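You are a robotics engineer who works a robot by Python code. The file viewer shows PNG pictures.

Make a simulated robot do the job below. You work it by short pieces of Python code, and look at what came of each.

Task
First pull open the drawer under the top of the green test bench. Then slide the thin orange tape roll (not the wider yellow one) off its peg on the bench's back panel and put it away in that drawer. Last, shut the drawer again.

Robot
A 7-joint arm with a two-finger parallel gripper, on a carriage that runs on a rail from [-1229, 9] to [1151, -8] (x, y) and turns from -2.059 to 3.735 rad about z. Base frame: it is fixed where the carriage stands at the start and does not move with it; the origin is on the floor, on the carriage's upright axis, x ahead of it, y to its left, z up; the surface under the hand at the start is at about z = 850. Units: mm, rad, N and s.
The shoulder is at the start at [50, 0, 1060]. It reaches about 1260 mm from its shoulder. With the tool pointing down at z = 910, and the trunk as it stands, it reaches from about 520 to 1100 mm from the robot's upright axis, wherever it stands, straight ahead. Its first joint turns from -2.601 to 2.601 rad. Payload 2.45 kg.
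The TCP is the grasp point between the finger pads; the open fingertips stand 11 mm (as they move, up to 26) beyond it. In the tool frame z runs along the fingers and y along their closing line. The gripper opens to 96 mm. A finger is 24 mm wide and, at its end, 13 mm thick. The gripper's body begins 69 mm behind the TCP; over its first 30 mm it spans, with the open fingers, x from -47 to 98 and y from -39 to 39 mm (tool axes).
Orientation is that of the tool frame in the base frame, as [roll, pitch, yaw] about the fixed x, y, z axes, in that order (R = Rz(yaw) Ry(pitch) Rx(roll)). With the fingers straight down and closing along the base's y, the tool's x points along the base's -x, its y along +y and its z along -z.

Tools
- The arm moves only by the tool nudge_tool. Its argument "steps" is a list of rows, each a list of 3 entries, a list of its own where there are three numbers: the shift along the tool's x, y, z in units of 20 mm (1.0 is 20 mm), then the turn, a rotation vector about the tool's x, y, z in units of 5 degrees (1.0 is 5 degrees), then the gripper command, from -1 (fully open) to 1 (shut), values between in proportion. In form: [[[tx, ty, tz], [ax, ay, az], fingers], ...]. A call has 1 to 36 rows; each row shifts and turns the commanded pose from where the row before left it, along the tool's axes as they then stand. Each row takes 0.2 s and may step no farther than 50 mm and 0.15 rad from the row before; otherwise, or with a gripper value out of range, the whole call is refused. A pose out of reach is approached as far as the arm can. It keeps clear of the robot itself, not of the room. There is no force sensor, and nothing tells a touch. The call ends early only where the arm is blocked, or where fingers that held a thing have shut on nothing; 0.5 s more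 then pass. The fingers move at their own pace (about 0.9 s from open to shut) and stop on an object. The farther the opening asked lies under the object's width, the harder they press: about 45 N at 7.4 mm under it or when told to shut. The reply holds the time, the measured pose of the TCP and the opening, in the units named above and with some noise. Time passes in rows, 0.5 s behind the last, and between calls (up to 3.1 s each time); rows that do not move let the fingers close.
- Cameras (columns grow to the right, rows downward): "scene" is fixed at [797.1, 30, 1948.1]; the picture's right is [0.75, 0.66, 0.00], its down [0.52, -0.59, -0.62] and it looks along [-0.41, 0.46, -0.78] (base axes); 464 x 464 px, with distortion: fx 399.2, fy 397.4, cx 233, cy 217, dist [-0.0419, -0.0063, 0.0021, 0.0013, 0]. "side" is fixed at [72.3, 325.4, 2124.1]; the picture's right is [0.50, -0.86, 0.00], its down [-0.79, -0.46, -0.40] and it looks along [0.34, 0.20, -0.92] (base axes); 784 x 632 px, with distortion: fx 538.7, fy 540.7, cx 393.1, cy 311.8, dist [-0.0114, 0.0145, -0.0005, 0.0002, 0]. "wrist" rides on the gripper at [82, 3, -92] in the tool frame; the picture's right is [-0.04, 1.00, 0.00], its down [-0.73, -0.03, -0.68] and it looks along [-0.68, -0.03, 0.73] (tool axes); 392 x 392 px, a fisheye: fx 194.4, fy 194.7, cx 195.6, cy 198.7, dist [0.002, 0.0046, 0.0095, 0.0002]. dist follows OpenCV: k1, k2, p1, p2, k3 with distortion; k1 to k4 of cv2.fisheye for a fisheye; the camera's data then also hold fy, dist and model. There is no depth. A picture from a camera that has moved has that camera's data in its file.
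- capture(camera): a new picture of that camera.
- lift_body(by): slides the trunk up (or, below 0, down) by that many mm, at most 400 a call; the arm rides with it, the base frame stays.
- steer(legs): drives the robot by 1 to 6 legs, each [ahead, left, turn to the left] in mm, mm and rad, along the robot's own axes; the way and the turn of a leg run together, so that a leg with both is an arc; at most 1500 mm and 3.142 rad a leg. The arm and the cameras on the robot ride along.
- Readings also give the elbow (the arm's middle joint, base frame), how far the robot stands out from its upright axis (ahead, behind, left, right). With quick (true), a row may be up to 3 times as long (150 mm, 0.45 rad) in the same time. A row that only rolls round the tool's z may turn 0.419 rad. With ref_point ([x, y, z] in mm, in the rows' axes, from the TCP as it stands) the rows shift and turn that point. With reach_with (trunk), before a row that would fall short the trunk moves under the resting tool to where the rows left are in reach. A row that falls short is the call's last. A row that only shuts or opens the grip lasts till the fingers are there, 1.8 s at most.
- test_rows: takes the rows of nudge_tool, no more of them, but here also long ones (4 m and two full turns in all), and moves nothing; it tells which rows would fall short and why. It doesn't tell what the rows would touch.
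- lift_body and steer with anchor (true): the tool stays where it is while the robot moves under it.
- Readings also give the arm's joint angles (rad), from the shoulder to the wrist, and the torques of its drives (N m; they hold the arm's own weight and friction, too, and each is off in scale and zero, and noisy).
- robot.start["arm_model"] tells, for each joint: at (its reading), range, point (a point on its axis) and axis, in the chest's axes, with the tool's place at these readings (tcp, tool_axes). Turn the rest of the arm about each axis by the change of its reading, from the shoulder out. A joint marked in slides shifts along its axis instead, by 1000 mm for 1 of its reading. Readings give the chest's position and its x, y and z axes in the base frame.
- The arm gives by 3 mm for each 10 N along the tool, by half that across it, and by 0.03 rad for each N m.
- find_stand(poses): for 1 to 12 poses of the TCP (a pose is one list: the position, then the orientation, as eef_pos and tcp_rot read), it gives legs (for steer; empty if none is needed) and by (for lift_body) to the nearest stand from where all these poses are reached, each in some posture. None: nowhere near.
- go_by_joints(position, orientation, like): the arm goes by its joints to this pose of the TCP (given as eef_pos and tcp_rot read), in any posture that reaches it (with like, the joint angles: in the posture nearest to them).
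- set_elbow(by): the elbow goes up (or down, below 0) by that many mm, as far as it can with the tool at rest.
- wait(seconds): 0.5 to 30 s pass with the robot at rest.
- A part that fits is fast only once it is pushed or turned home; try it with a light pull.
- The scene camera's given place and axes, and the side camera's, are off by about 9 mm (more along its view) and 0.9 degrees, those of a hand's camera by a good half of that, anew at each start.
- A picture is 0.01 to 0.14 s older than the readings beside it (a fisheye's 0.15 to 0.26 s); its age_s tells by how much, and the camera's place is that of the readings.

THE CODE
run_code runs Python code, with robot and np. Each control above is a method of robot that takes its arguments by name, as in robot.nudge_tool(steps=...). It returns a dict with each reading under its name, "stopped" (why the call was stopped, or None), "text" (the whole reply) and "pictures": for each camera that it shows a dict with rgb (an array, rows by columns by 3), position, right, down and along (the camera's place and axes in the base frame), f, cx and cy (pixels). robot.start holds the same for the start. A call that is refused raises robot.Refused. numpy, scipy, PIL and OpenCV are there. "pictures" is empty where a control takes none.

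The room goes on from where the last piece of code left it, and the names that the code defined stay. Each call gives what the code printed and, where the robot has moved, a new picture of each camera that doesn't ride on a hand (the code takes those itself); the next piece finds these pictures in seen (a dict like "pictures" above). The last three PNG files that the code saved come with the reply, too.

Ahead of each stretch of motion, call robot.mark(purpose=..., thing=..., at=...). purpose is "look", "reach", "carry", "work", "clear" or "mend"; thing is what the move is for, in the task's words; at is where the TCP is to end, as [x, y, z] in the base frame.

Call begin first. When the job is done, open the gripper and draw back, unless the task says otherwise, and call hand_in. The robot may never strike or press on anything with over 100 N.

Request:
begin()

```text
The code runs in /workdir/runs/start0.
t: 0.0
eef_pos: [23.9, 675.1, 1000.3]
tcp_rot: [3.141, 0.0, 3.141]
finger_gap: 95.8
joint angles: [-1.611, 1.799, 0.143, 0.089, 0.0, -1.799, 1.611]
joint torques: [-0.63, 26.01, 10.34, 8.03, -0.15, 0.03, 0.0]
elbow: [24.8, 575.8, 1195.6]
trunk travel left (down, up): [-565.0, 145.0]
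robot x, y, heading: [-0.6, 1.2, 0.0]
stands out: [1362.0, 1440.0, 744.0, 218.0]
chest position: [0.7, 0.8, 1060.6]
chest axes: [[1.0, 0.0, 0.0], [0.0, 1.0, 0.0], [0.0, 0.0, 1.0]]
at 0 s; pictures: scene, side
```

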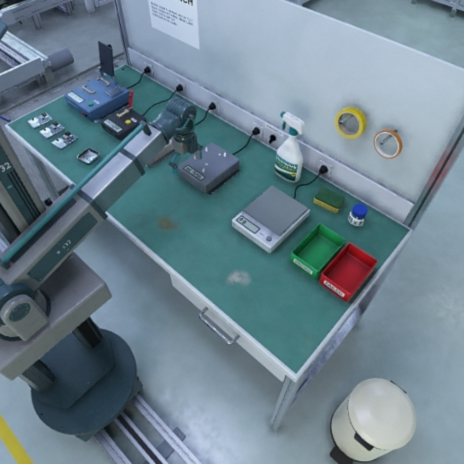

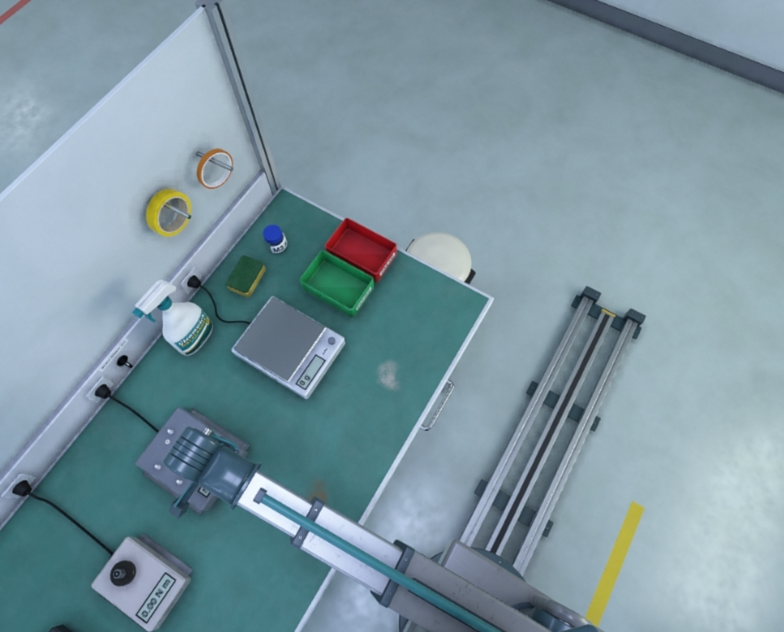

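```python
import numpy as np, cv2, json
from PIL import Image
s=robot.start
for k,v in s.items():
    if k not in('pictures',): print(k, v)
for c,p in s['pictures'].items():
    print(c,{k:v for k,v in p.items() if k!='rgb'})
w=robot.capture(camera='wrist')
p=w['pictures']['wrist']; print({k:v for k,v in p.items() if k!='rgb'})
Image.fromarray(p['rgb']).resize((980,980),Image.BICUBIC).save('w0.png')
Image.fromarray(s['pictures']['scene']['rgb']).resize((1392,1392),Image.BICUBIC).save('sc0.png')
Image.fromarray(s['pictures']['side']['rgb']).resize((1568,1264),Image.BICUBIC).save('sd0.png')
```

```text
stopped None
text t: 0.0
eef_pos: [23.9, 675.1, 1000.3]
tcp_rot: [3.141, 0.0, 3.141]
finger_gap: 95.8
joint angles: [-1.611, 1.799, 0.143, 0.089, 0.0, -1.799, 1.611]
joint torques: [-0.63, 26.01, 10.34, 8.03, -0.15, 0.03, 0.0]
elbow: [24.8, 575.8, 1195.6]
trunk travel left (down, up): [-565.0, 145.0]
robot x, y, heading: [-0.6, 1.2, 0.0]
stands out: [1362.0, 1440.0, 744.0, 218.0]
chest position: [0.7, 0.8, 1060.6]
chest axes: [[1.0, 0.0, 0.0], [0.0, 1.0, 0.0], [0.0, 0.0, 1.0]]
t 0.0
eef_pos [23.9, 675.1, 1000.3]
tcp_rot [3.141, 0.0, 3.141]
finger_gap 95.8
joint angles [-1.611, 1.799, 0.143, 0.089, 0.0, -1.799, 1.611]
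joint torques [-0.63, 26.01, 10.34, 8.03, -0.15, 0.03, 0.0]
elbow [24.8, 575.8, 1195.6]
trunk travel left (down, up) [-565.0, 145.0]
robot x, y, heading [-0.6, 1.2, 0.0]
stands out [1362.0, 1440.0, 744.0, 218.0]
chest position [0.7, 0.8, 1060.6]
chest axes [[1.0, 0.0, 0.0], [0.0, 1.0, 0.0], [0.0, 0.0, 1.0]]
arm_model {'at': [-1.61094, 1.79926, 0.14364, 0.08954, 0.0, -1.79926, 1.61094], 'range': [[-2.56563, 2.56563], [0.66323, 2.40855], [0.0, 0.29671], [0.0, 0.29671], [-2.86234, 2.86234], [-2.00713, 2.00713], [-3.00197, 3.00197]], 'point': [[50.0, 0.0, -130.0], [50.0, 0.0, 0.0], [31.1, 470.7, 109.5], [26.8, 577.3, 134.3], [26.8, 577.3, 134.3], [22.9, 674.6, 157.0], [22.9, 674.6, 92.0]], 'axis': [[0.0, 0.0, -1.0], [0.9992, 0.0401, 0.0], [-0.0391, 0.9732, 0.2265], [-0.0391, 0.9732, 0.2265], [-0.0391, 0.9732, 0.2265], [0.9992, 0.0401, 0.0001], [0.0001, 0.0, -1.0]], 'slides': [False, False, True, True, False, False, False], 'tcp': [22.9, 674.6, -59.6], 'tool_axes': [[-1.0, 0.0, -0.0001], [0.0, 1.0, 0.0], [0.0001, 0.0, -1.0]]}
scene {'position': array([ 797.1,   30. , 1948.1]), 'right': array([0.7477, 0.664 , 0.    ]), 'down': array([ 0.5208, -0.5865, -0.6203]), 'along': array([-0.4119,  0.4638, -0.7844]), 'f': 399.2, 'cx': 233.0, 'cy': 217.0, 'fy': 397.4, 'dist': array([-0.0419, -0.0063,  0.0021,  0.0013,  0.    ]), 'model': 'radial', 'age_s': 0.063}
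wrist {'position': array([ -59.1,  678.4, 1090.9]), 'right': array([ 0.0416,  0.9991, -0.0011]), 'down': array([ 0.7336, -0.0297,  0.6788]), 'along': array([ 0.6783, -0.029 , -0.7342]), 'f': 194.4, 'cx': 195.6, 'cy': 198.7, 'fy': 194.7, 'dist': array([0.002 , 0.0046, 0.0095, 0.0002]), 'model': 'fisheye', 'age_s': 0.176}
side {'position': array([  72.3,  325.4, 2124.1]), 'right': array([ 0.5018, -0.865 ,  0.    ]), 'down': array([-0.7945, -0.4609, -0.3954]), 'along': array([ 0.342 ,  0.1984, -0.9185]), 'f': 538.7, 'cx': 393.1, 'cy': 311.8, 'fy': 540.7, 'dist': array([-0.0114,  0.0145, -0.0005,  0.0002,  0.    ]), 'model': 'radial', 'age_s': 0.045}
{'position': array([ -59.1,  678.4, 1090.9]), 'right': array([ 0.0416,  0.9991, -0.0011]), 'down': array([ 0.7336, -0.0297,  0.6788]), 'along': array([ 0.6783, -0.029 , -0.7342]), 'f': 194.4, 'cx': 195.6, 'cy': 198.7, 'fy': 194.7, 'dist': array([0.002 , 0.0046, 0.0095, 0.0002]), 'model': 'fisheye', 'age_s': 0.176}
at 0 s; pictures: w0.png, sc0.png, sd0.png
```

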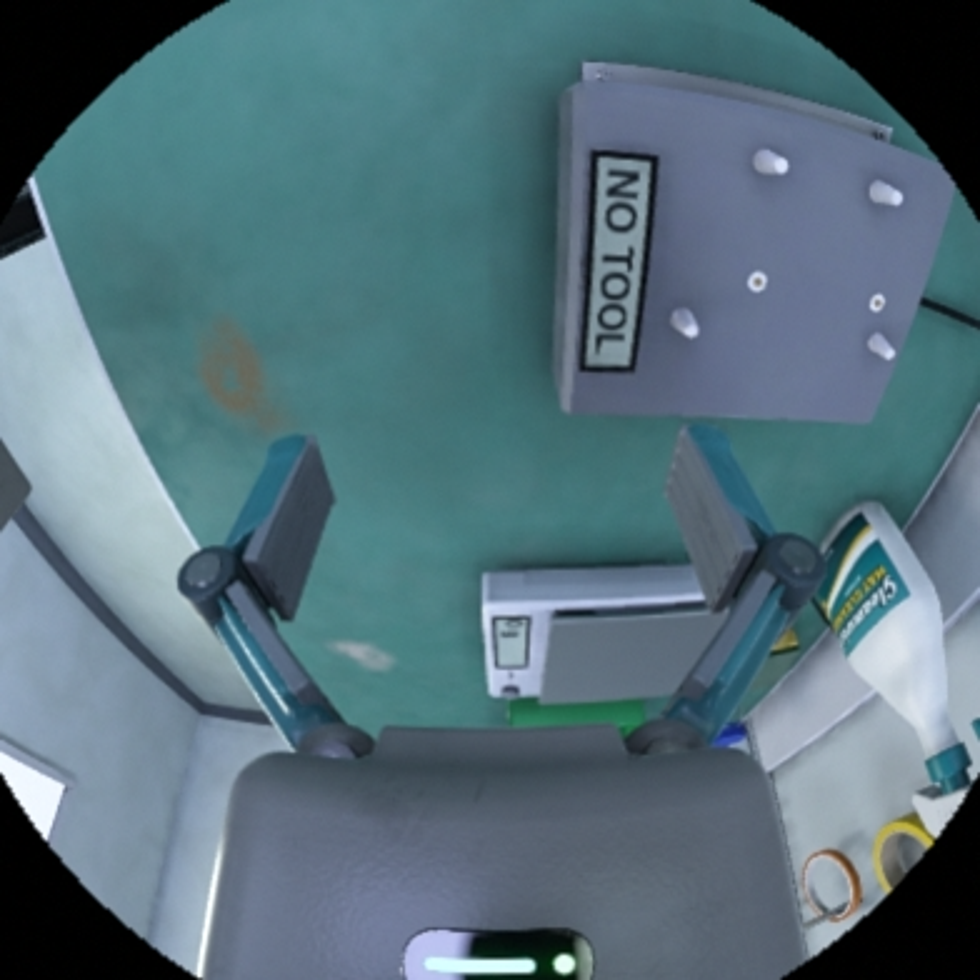

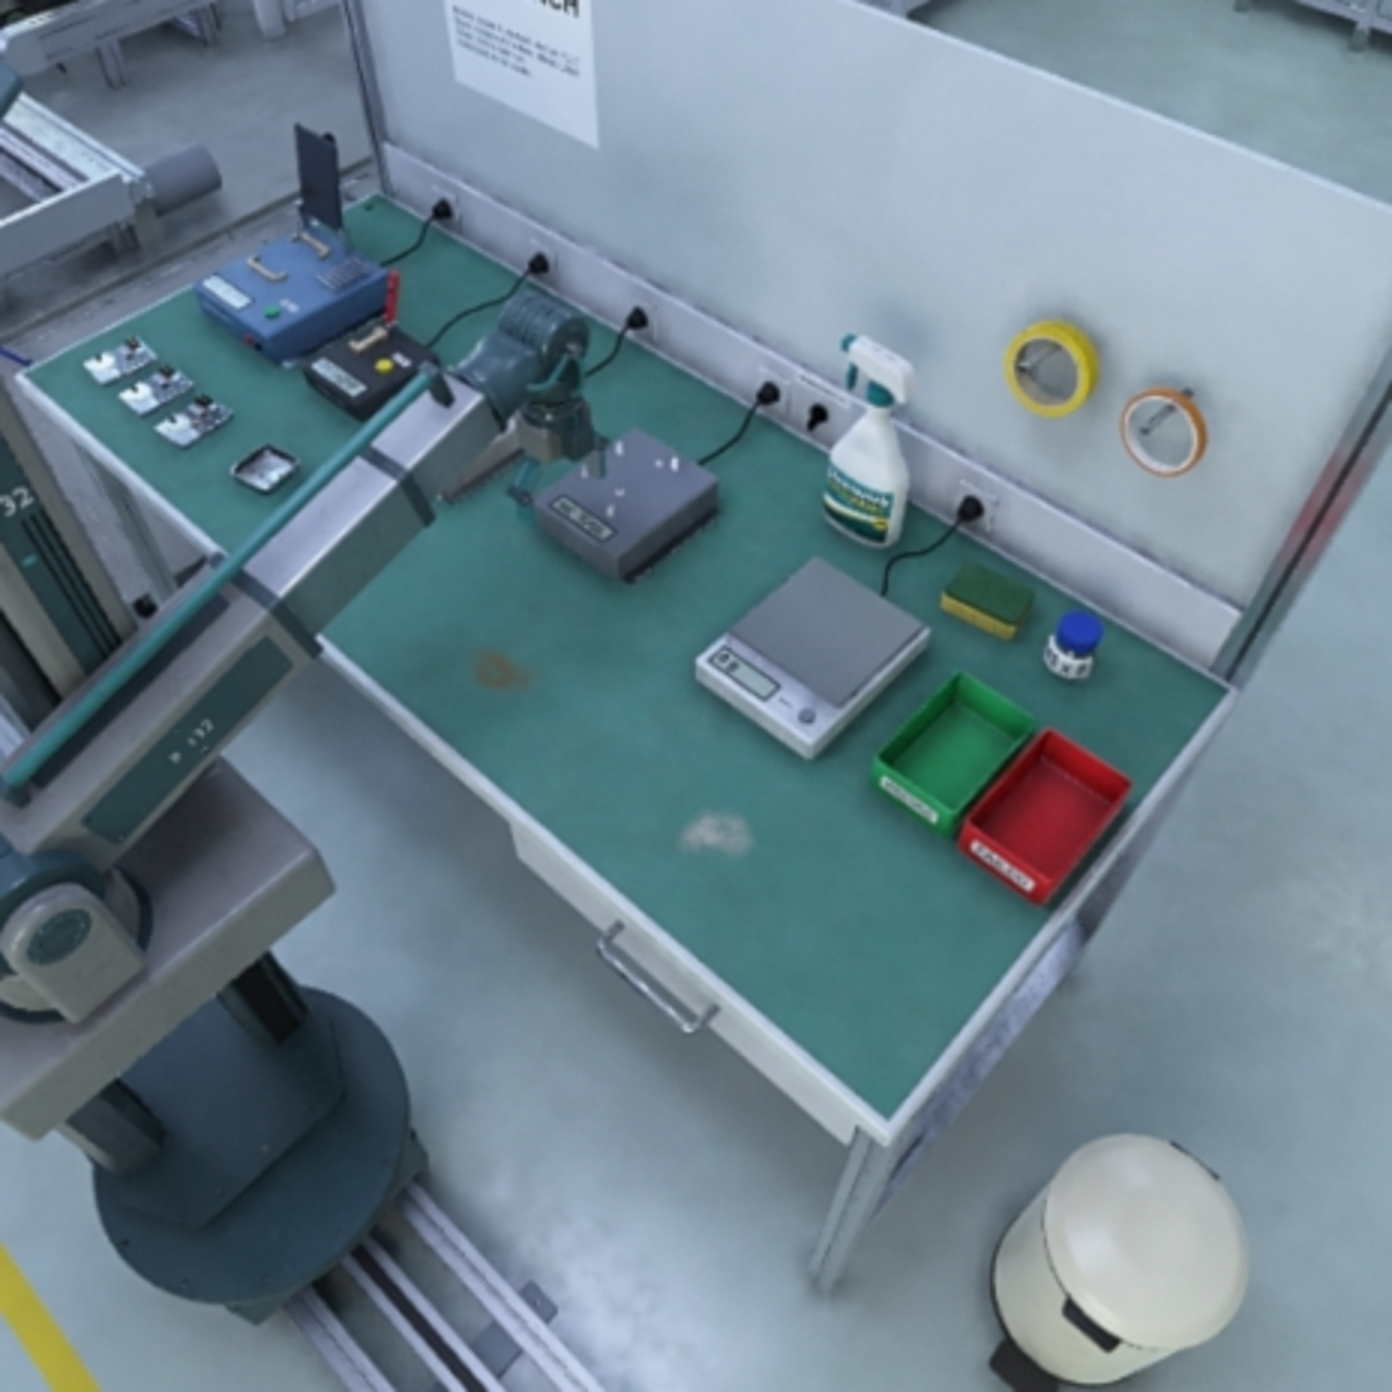

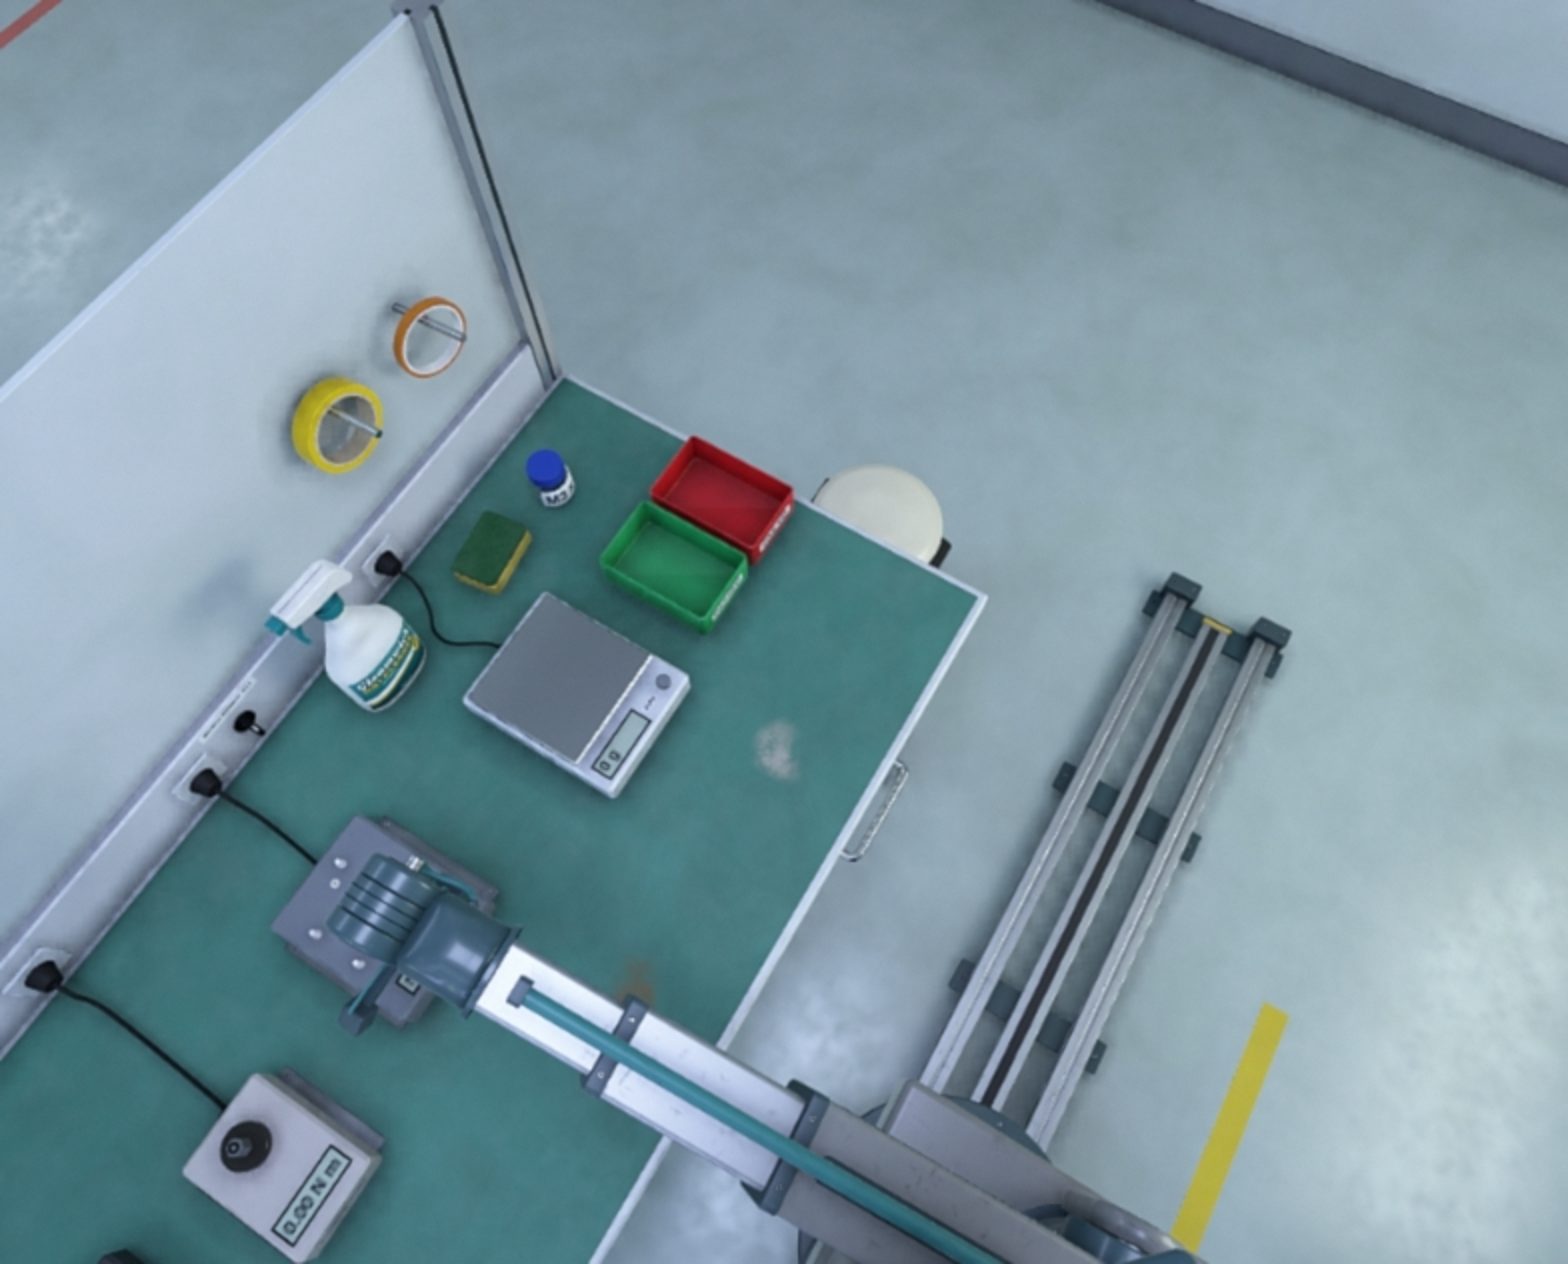

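```python
from scipy.spatial.transform import Rotation as Rot
from scipy.optimize import least_squares
from PIL import ImageDraw
def camR(p):
    R=np.array([p['right'],p['down'],p['along']],float)
    u,_,vt=np.linalg.svd(R); return u@vt
def Kof(p): return np.array([[p['f'],0,p['cx']],[0,p.get('fy',p['f']),p['cy']],[0,0,1.]])
def ray(p,uv):
    uv=np.array(uv,float).reshape(1,1,2)
    if p['model']=='fisheye': n=cv2.fisheye.undistortPoints(uv,Kof(p),np.array(p['dist'],float)).ravel()
    else: n=cv2.undistortPoints(uv,Kof(p),np.array(p['dist'],float)).ravel()
    d=camR(p).T@np.array([n[0],n[1],1.]); return np.array(p['position'],float), d/np.linalg.norm(d)
def proj(p,X):
    X=np.atleast_2d(np.array(X,float)); c=(X-p['position'])@camR(p).T
    if p['model']=='fisheye':
        r=np.hypot(c[:,0],c[:,1]); th=np.arctan2(r,c[:,2]); k=p['dist']
        td=th*(1+k[0]*th**2+k[1]*th**4+k[2]*th**6+k[3]*th**8)
        return np.c_[p['f']*td*c[:,0]/np.maximum(r,1e-9)+p['cx'],p['fy']*td*c[:,1]/np.maximum(r,1e-9)+p['cy']]
    return cv2.projectPoints(c,np.zeros(3),np.zeros(3),Kof(p),np.array(p['dist'],float))[0].reshape(-1,2)
def onplane(p,uv,ax,val):
    o,d=ray(p,uv); return o+d*(val-o[ax])/d[ax]
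def tri(obs):
    A=np.zeros((3,3));b=np.zeros(3);rs=[ray(p,uv) for p,uv in obs]
    for o,d in rs:
        M=np.eye(3)-np.outer(d,d);A+=M;b+=M@o
    X=np.linalg.solve(A,b)
    return X,[round(float(np.linalg.norm(np.cross(X-o,d))),1) for o,d in rs]
def crop(p,box,sc,name,step=10,pts=None,img=None):
    x0,y0,x1,y1=box
    im=Image.fromarray(p['rgb'] if img is None else img).crop(box).resize(((x1-x0)*sc,(y1-y0)*sc),Image.BICUBIC)
    d=ImageDraw.Draw(im)
    for x in range((x0//step+1)*step,x1,step):
        X=(x-x0+.5)*sc; d.line([X,0,X,8],fill=(255,0,0)); d.text((X+2,8),str(x),fill=(255,0,0))
        for y in range((y0//step+1)*step,y1,step):
            Y=(y-y0+.5)*sc; d.ellipse([X-1,Y-1,X+1,Y+1],fill=(255,0,0))
    for y in range((y0//step+1)*step,y1,step):
        Y=(y-y0+.5)*sc; d.line([0,Y,8,Y],fill=(255,0,0)); d.text((10,Y-5),str(y),fill=(255,0,0))
    if pts is not None:
        for u,v in pts:
            X=(u-x0+.5)*sc;Y=(v-y0+.5)*sc; d.ellipse([X-1.5,Y-1.5,X+1.5,Y+1.5],fill=(255,0,255))
    if name: im.save(name)
    return im
def avgcap(cam,n=6):
    ps=[robot.capture(camera=cam)['pictures'][cam] for _ in range(n)]
    p=dict(ps[-1]); p['rgb']=np.mean([q['rgb'].astype(float) for q in ps],0).round().astype(np.uint8)
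    for k in('position','right','down','along'): p[k]=np.mean([q[k] for q in ps],0)
    return p
SC0=avgcap('scene');SD0=avgcap('side');W0=avgcap('wrist')
crop(SC0,(320,90,420,180),11,'a.png')
crop(SD0,(135,135,255,250),9,'b.png')
crop(SC0,(160,260,310,400),7,'c.png')
print(robot.capture(camera='side')['text'])
```

```text
taken
at 0 s; pictures: a.png, b.png, c.png
```

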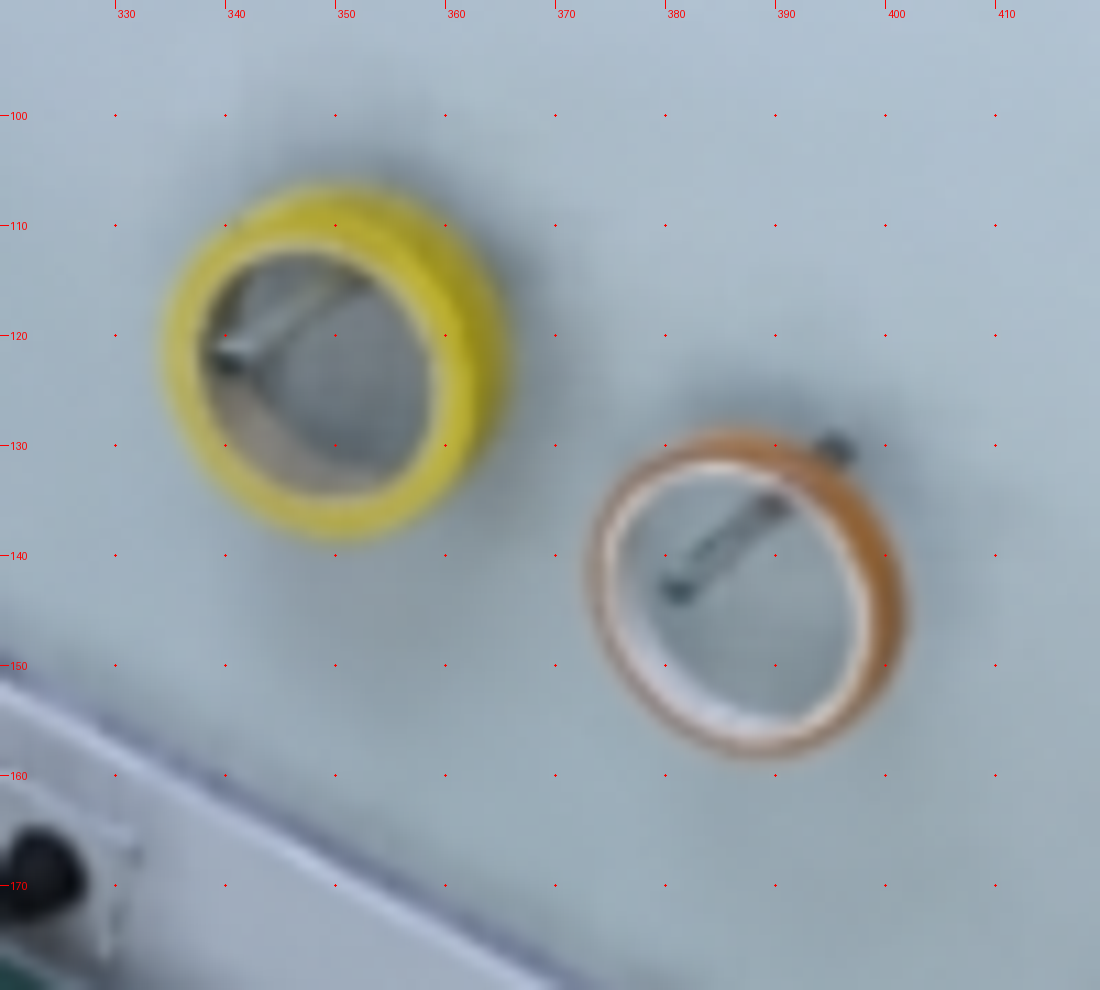

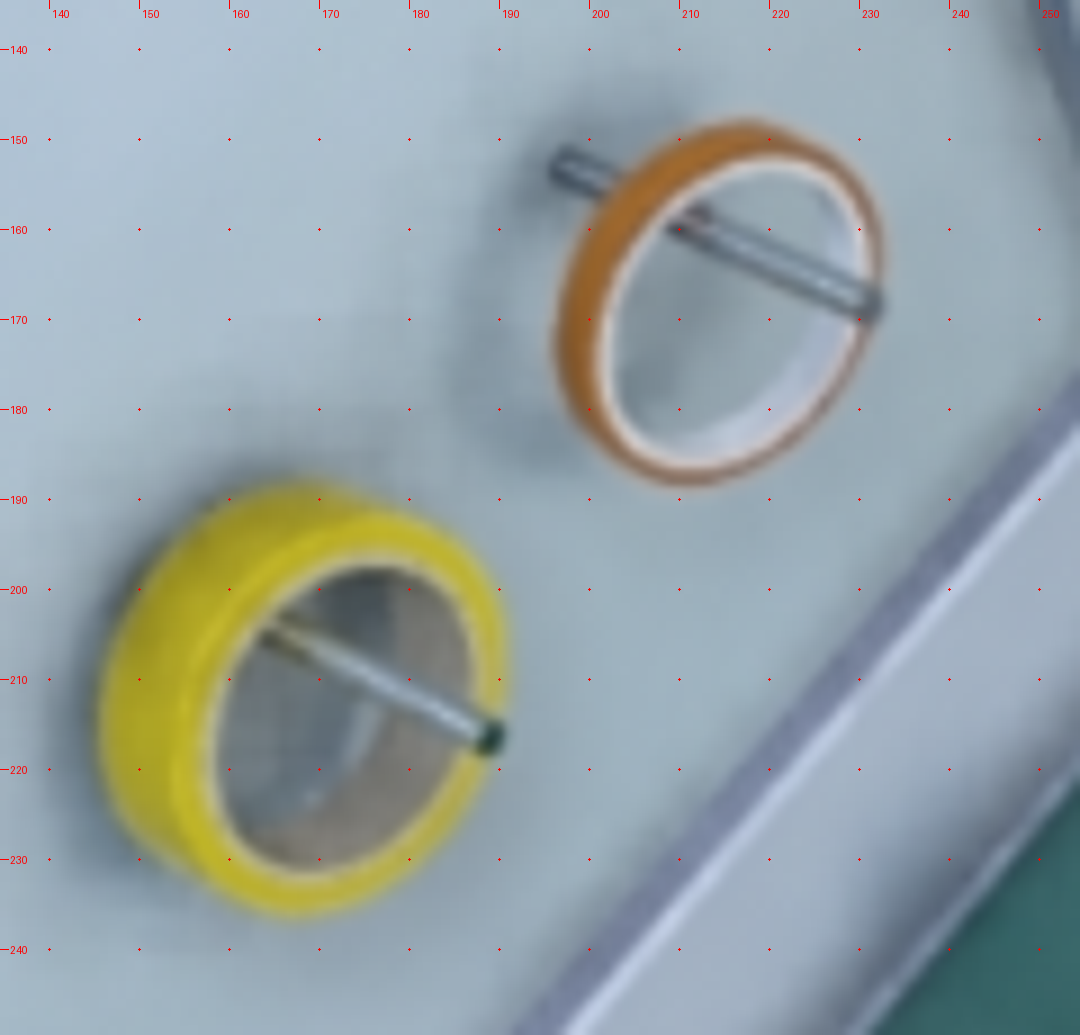

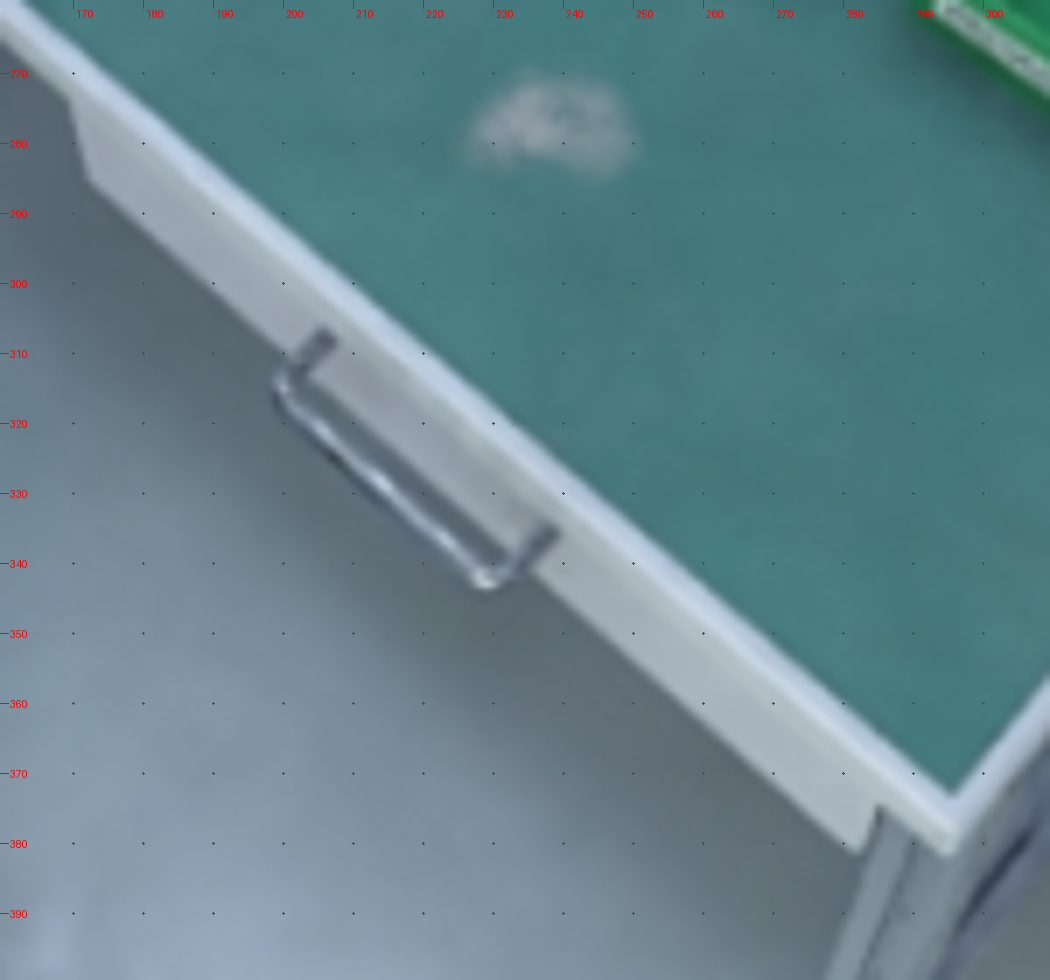

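```python
crop(SD0,(400,280,510,445),8,'a.png')
crop(SD0,(220,175,410,410),6,'b.png')
crop(SC0,(220,170,420,310),7,'c.png')
```

```text
at 0 s; pictures: a.png, b.png, c.png
```

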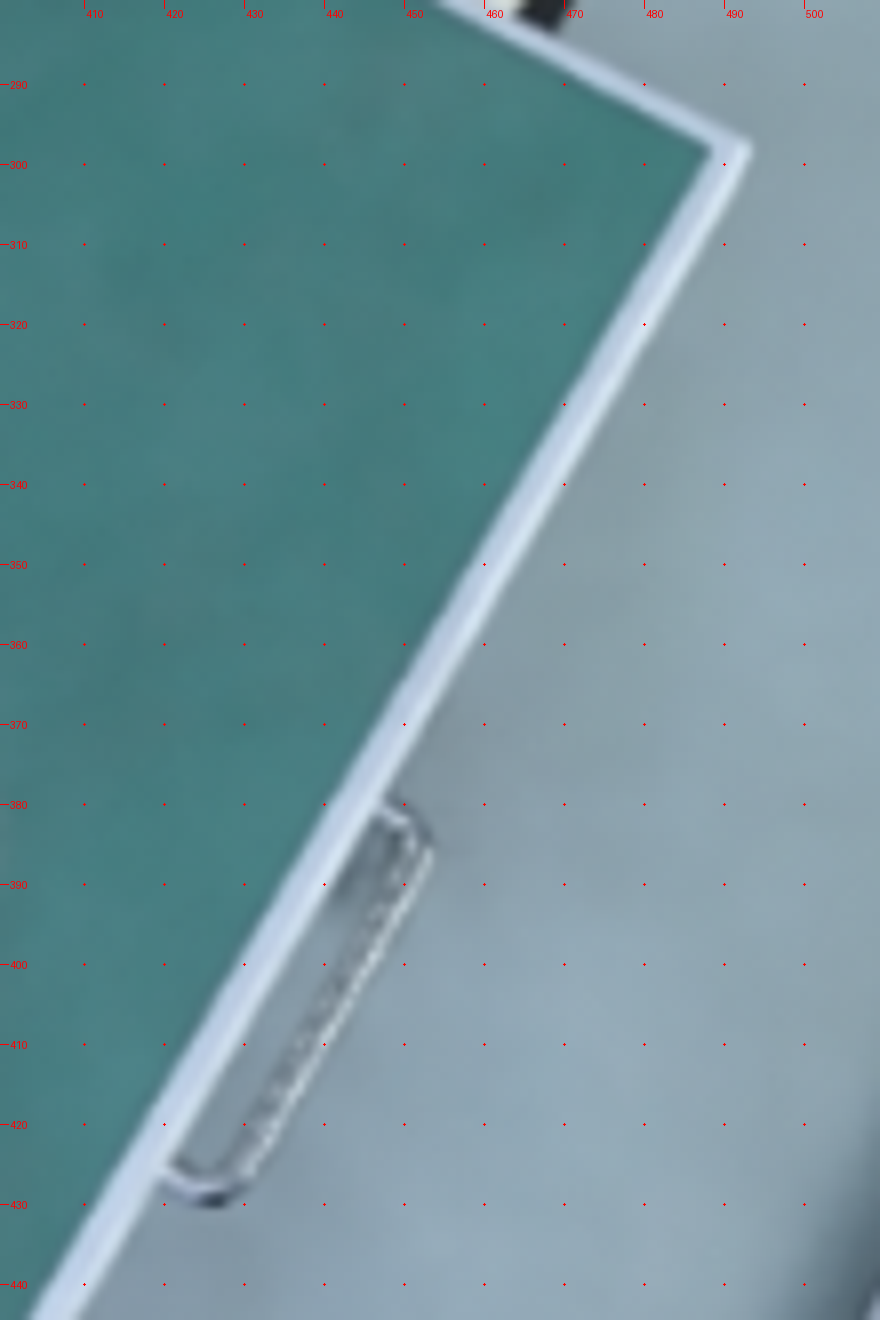

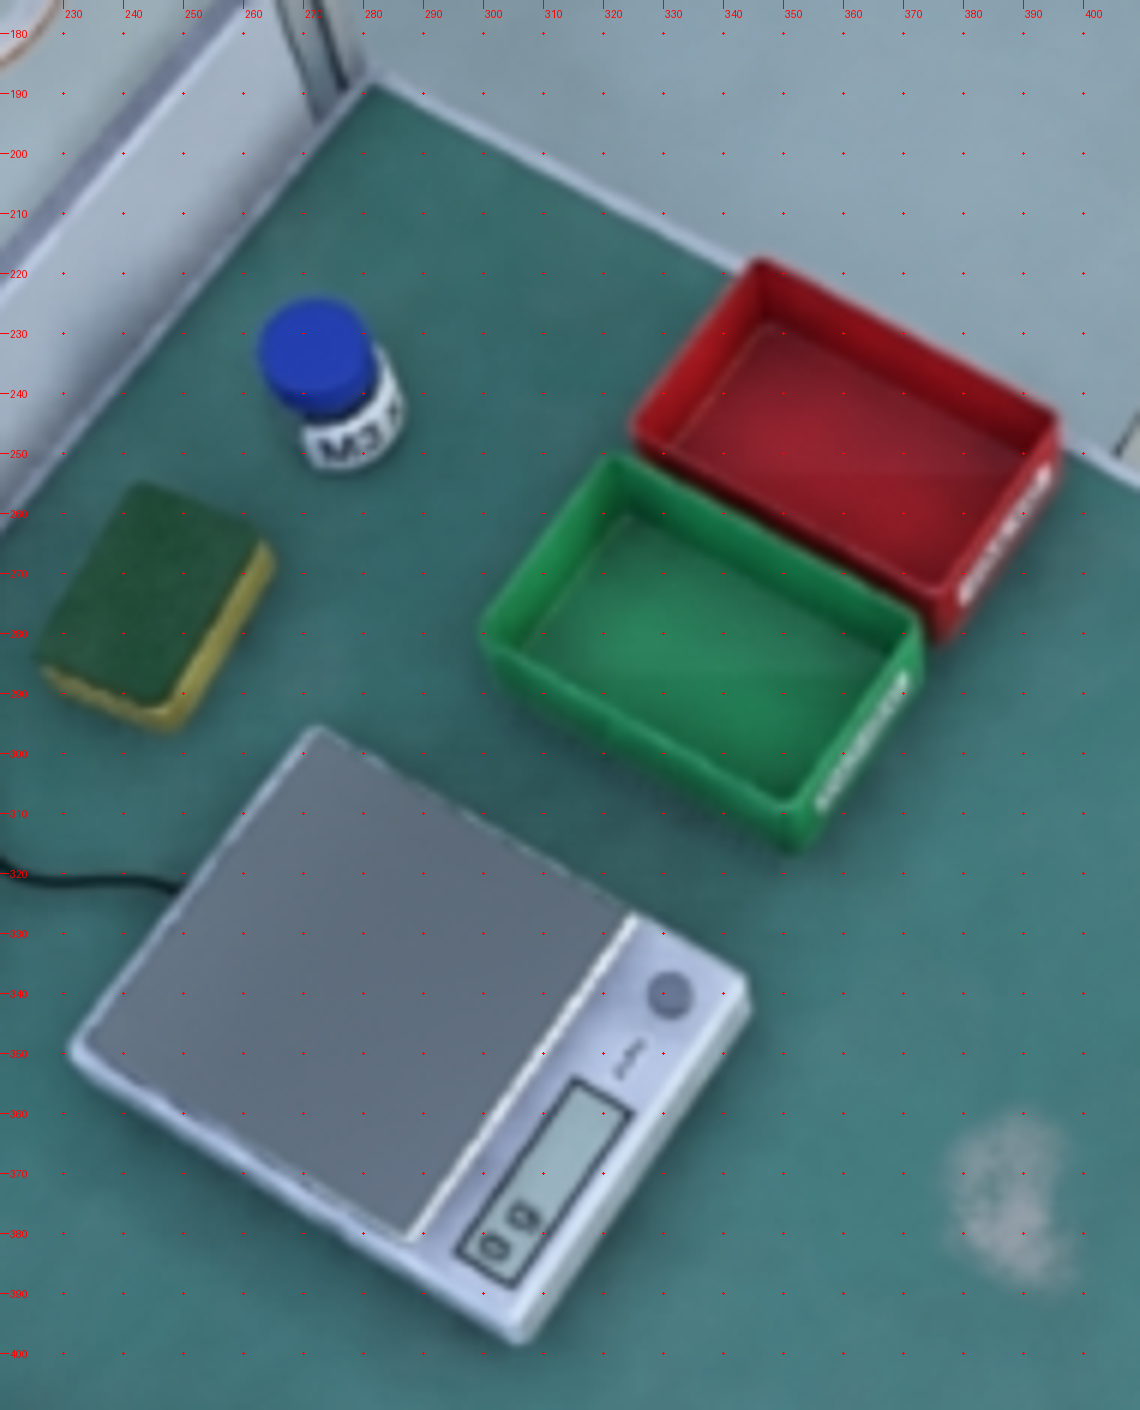

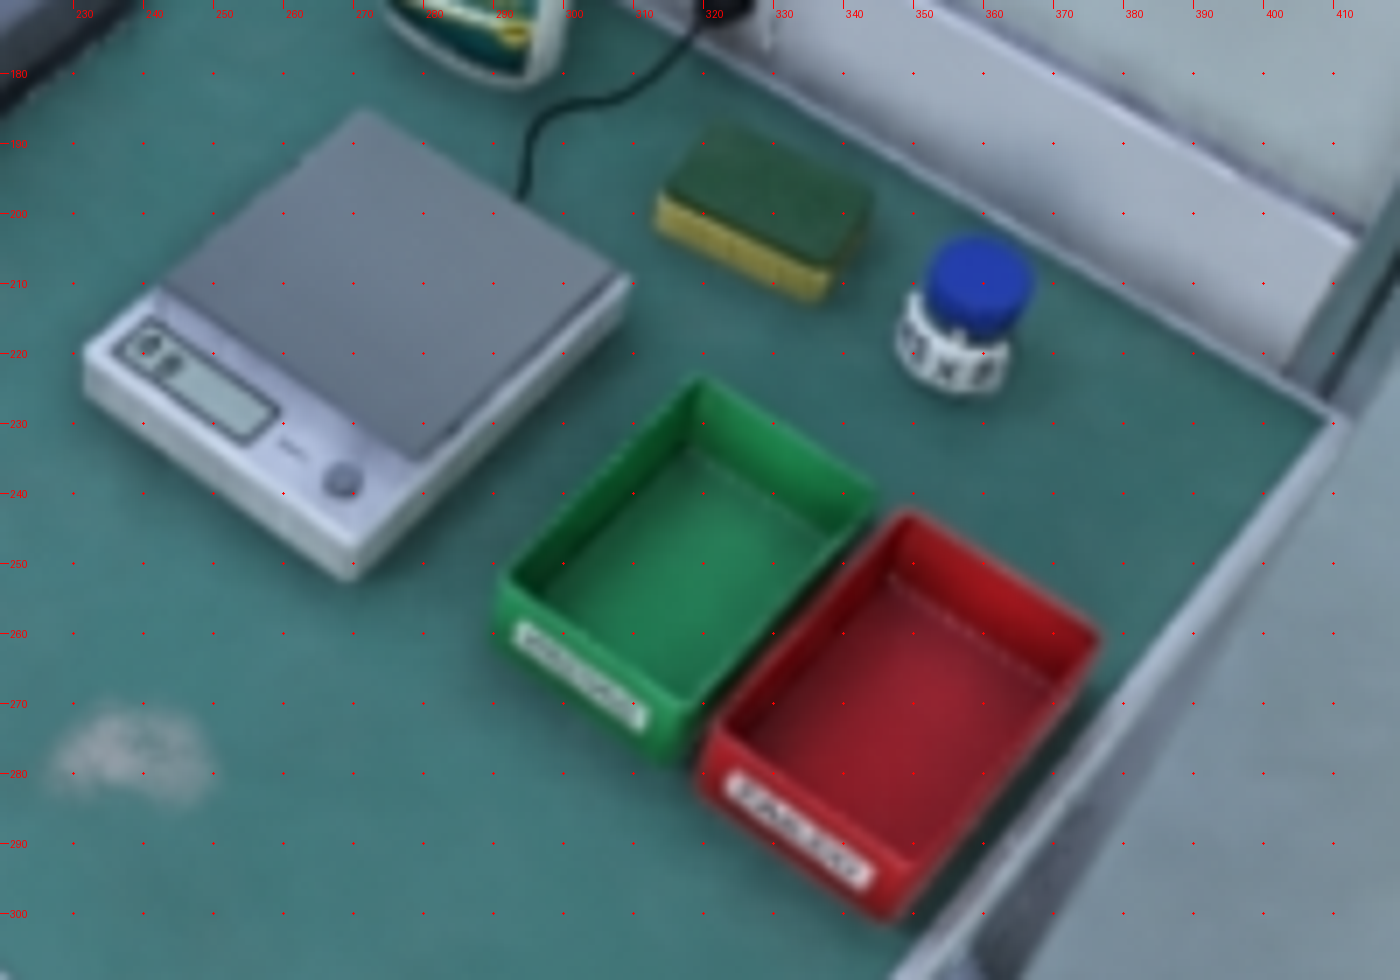

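```python
crop(SD0,(80,340,280,530),6,'a.png')
crop(SC0,(140,85,290,200),9,'b.png')
crop(W0,(180,10,392,392),4,'c.png',step=20)
```

```text
at 0 s; pictures: a.png, b.png, c.png
```

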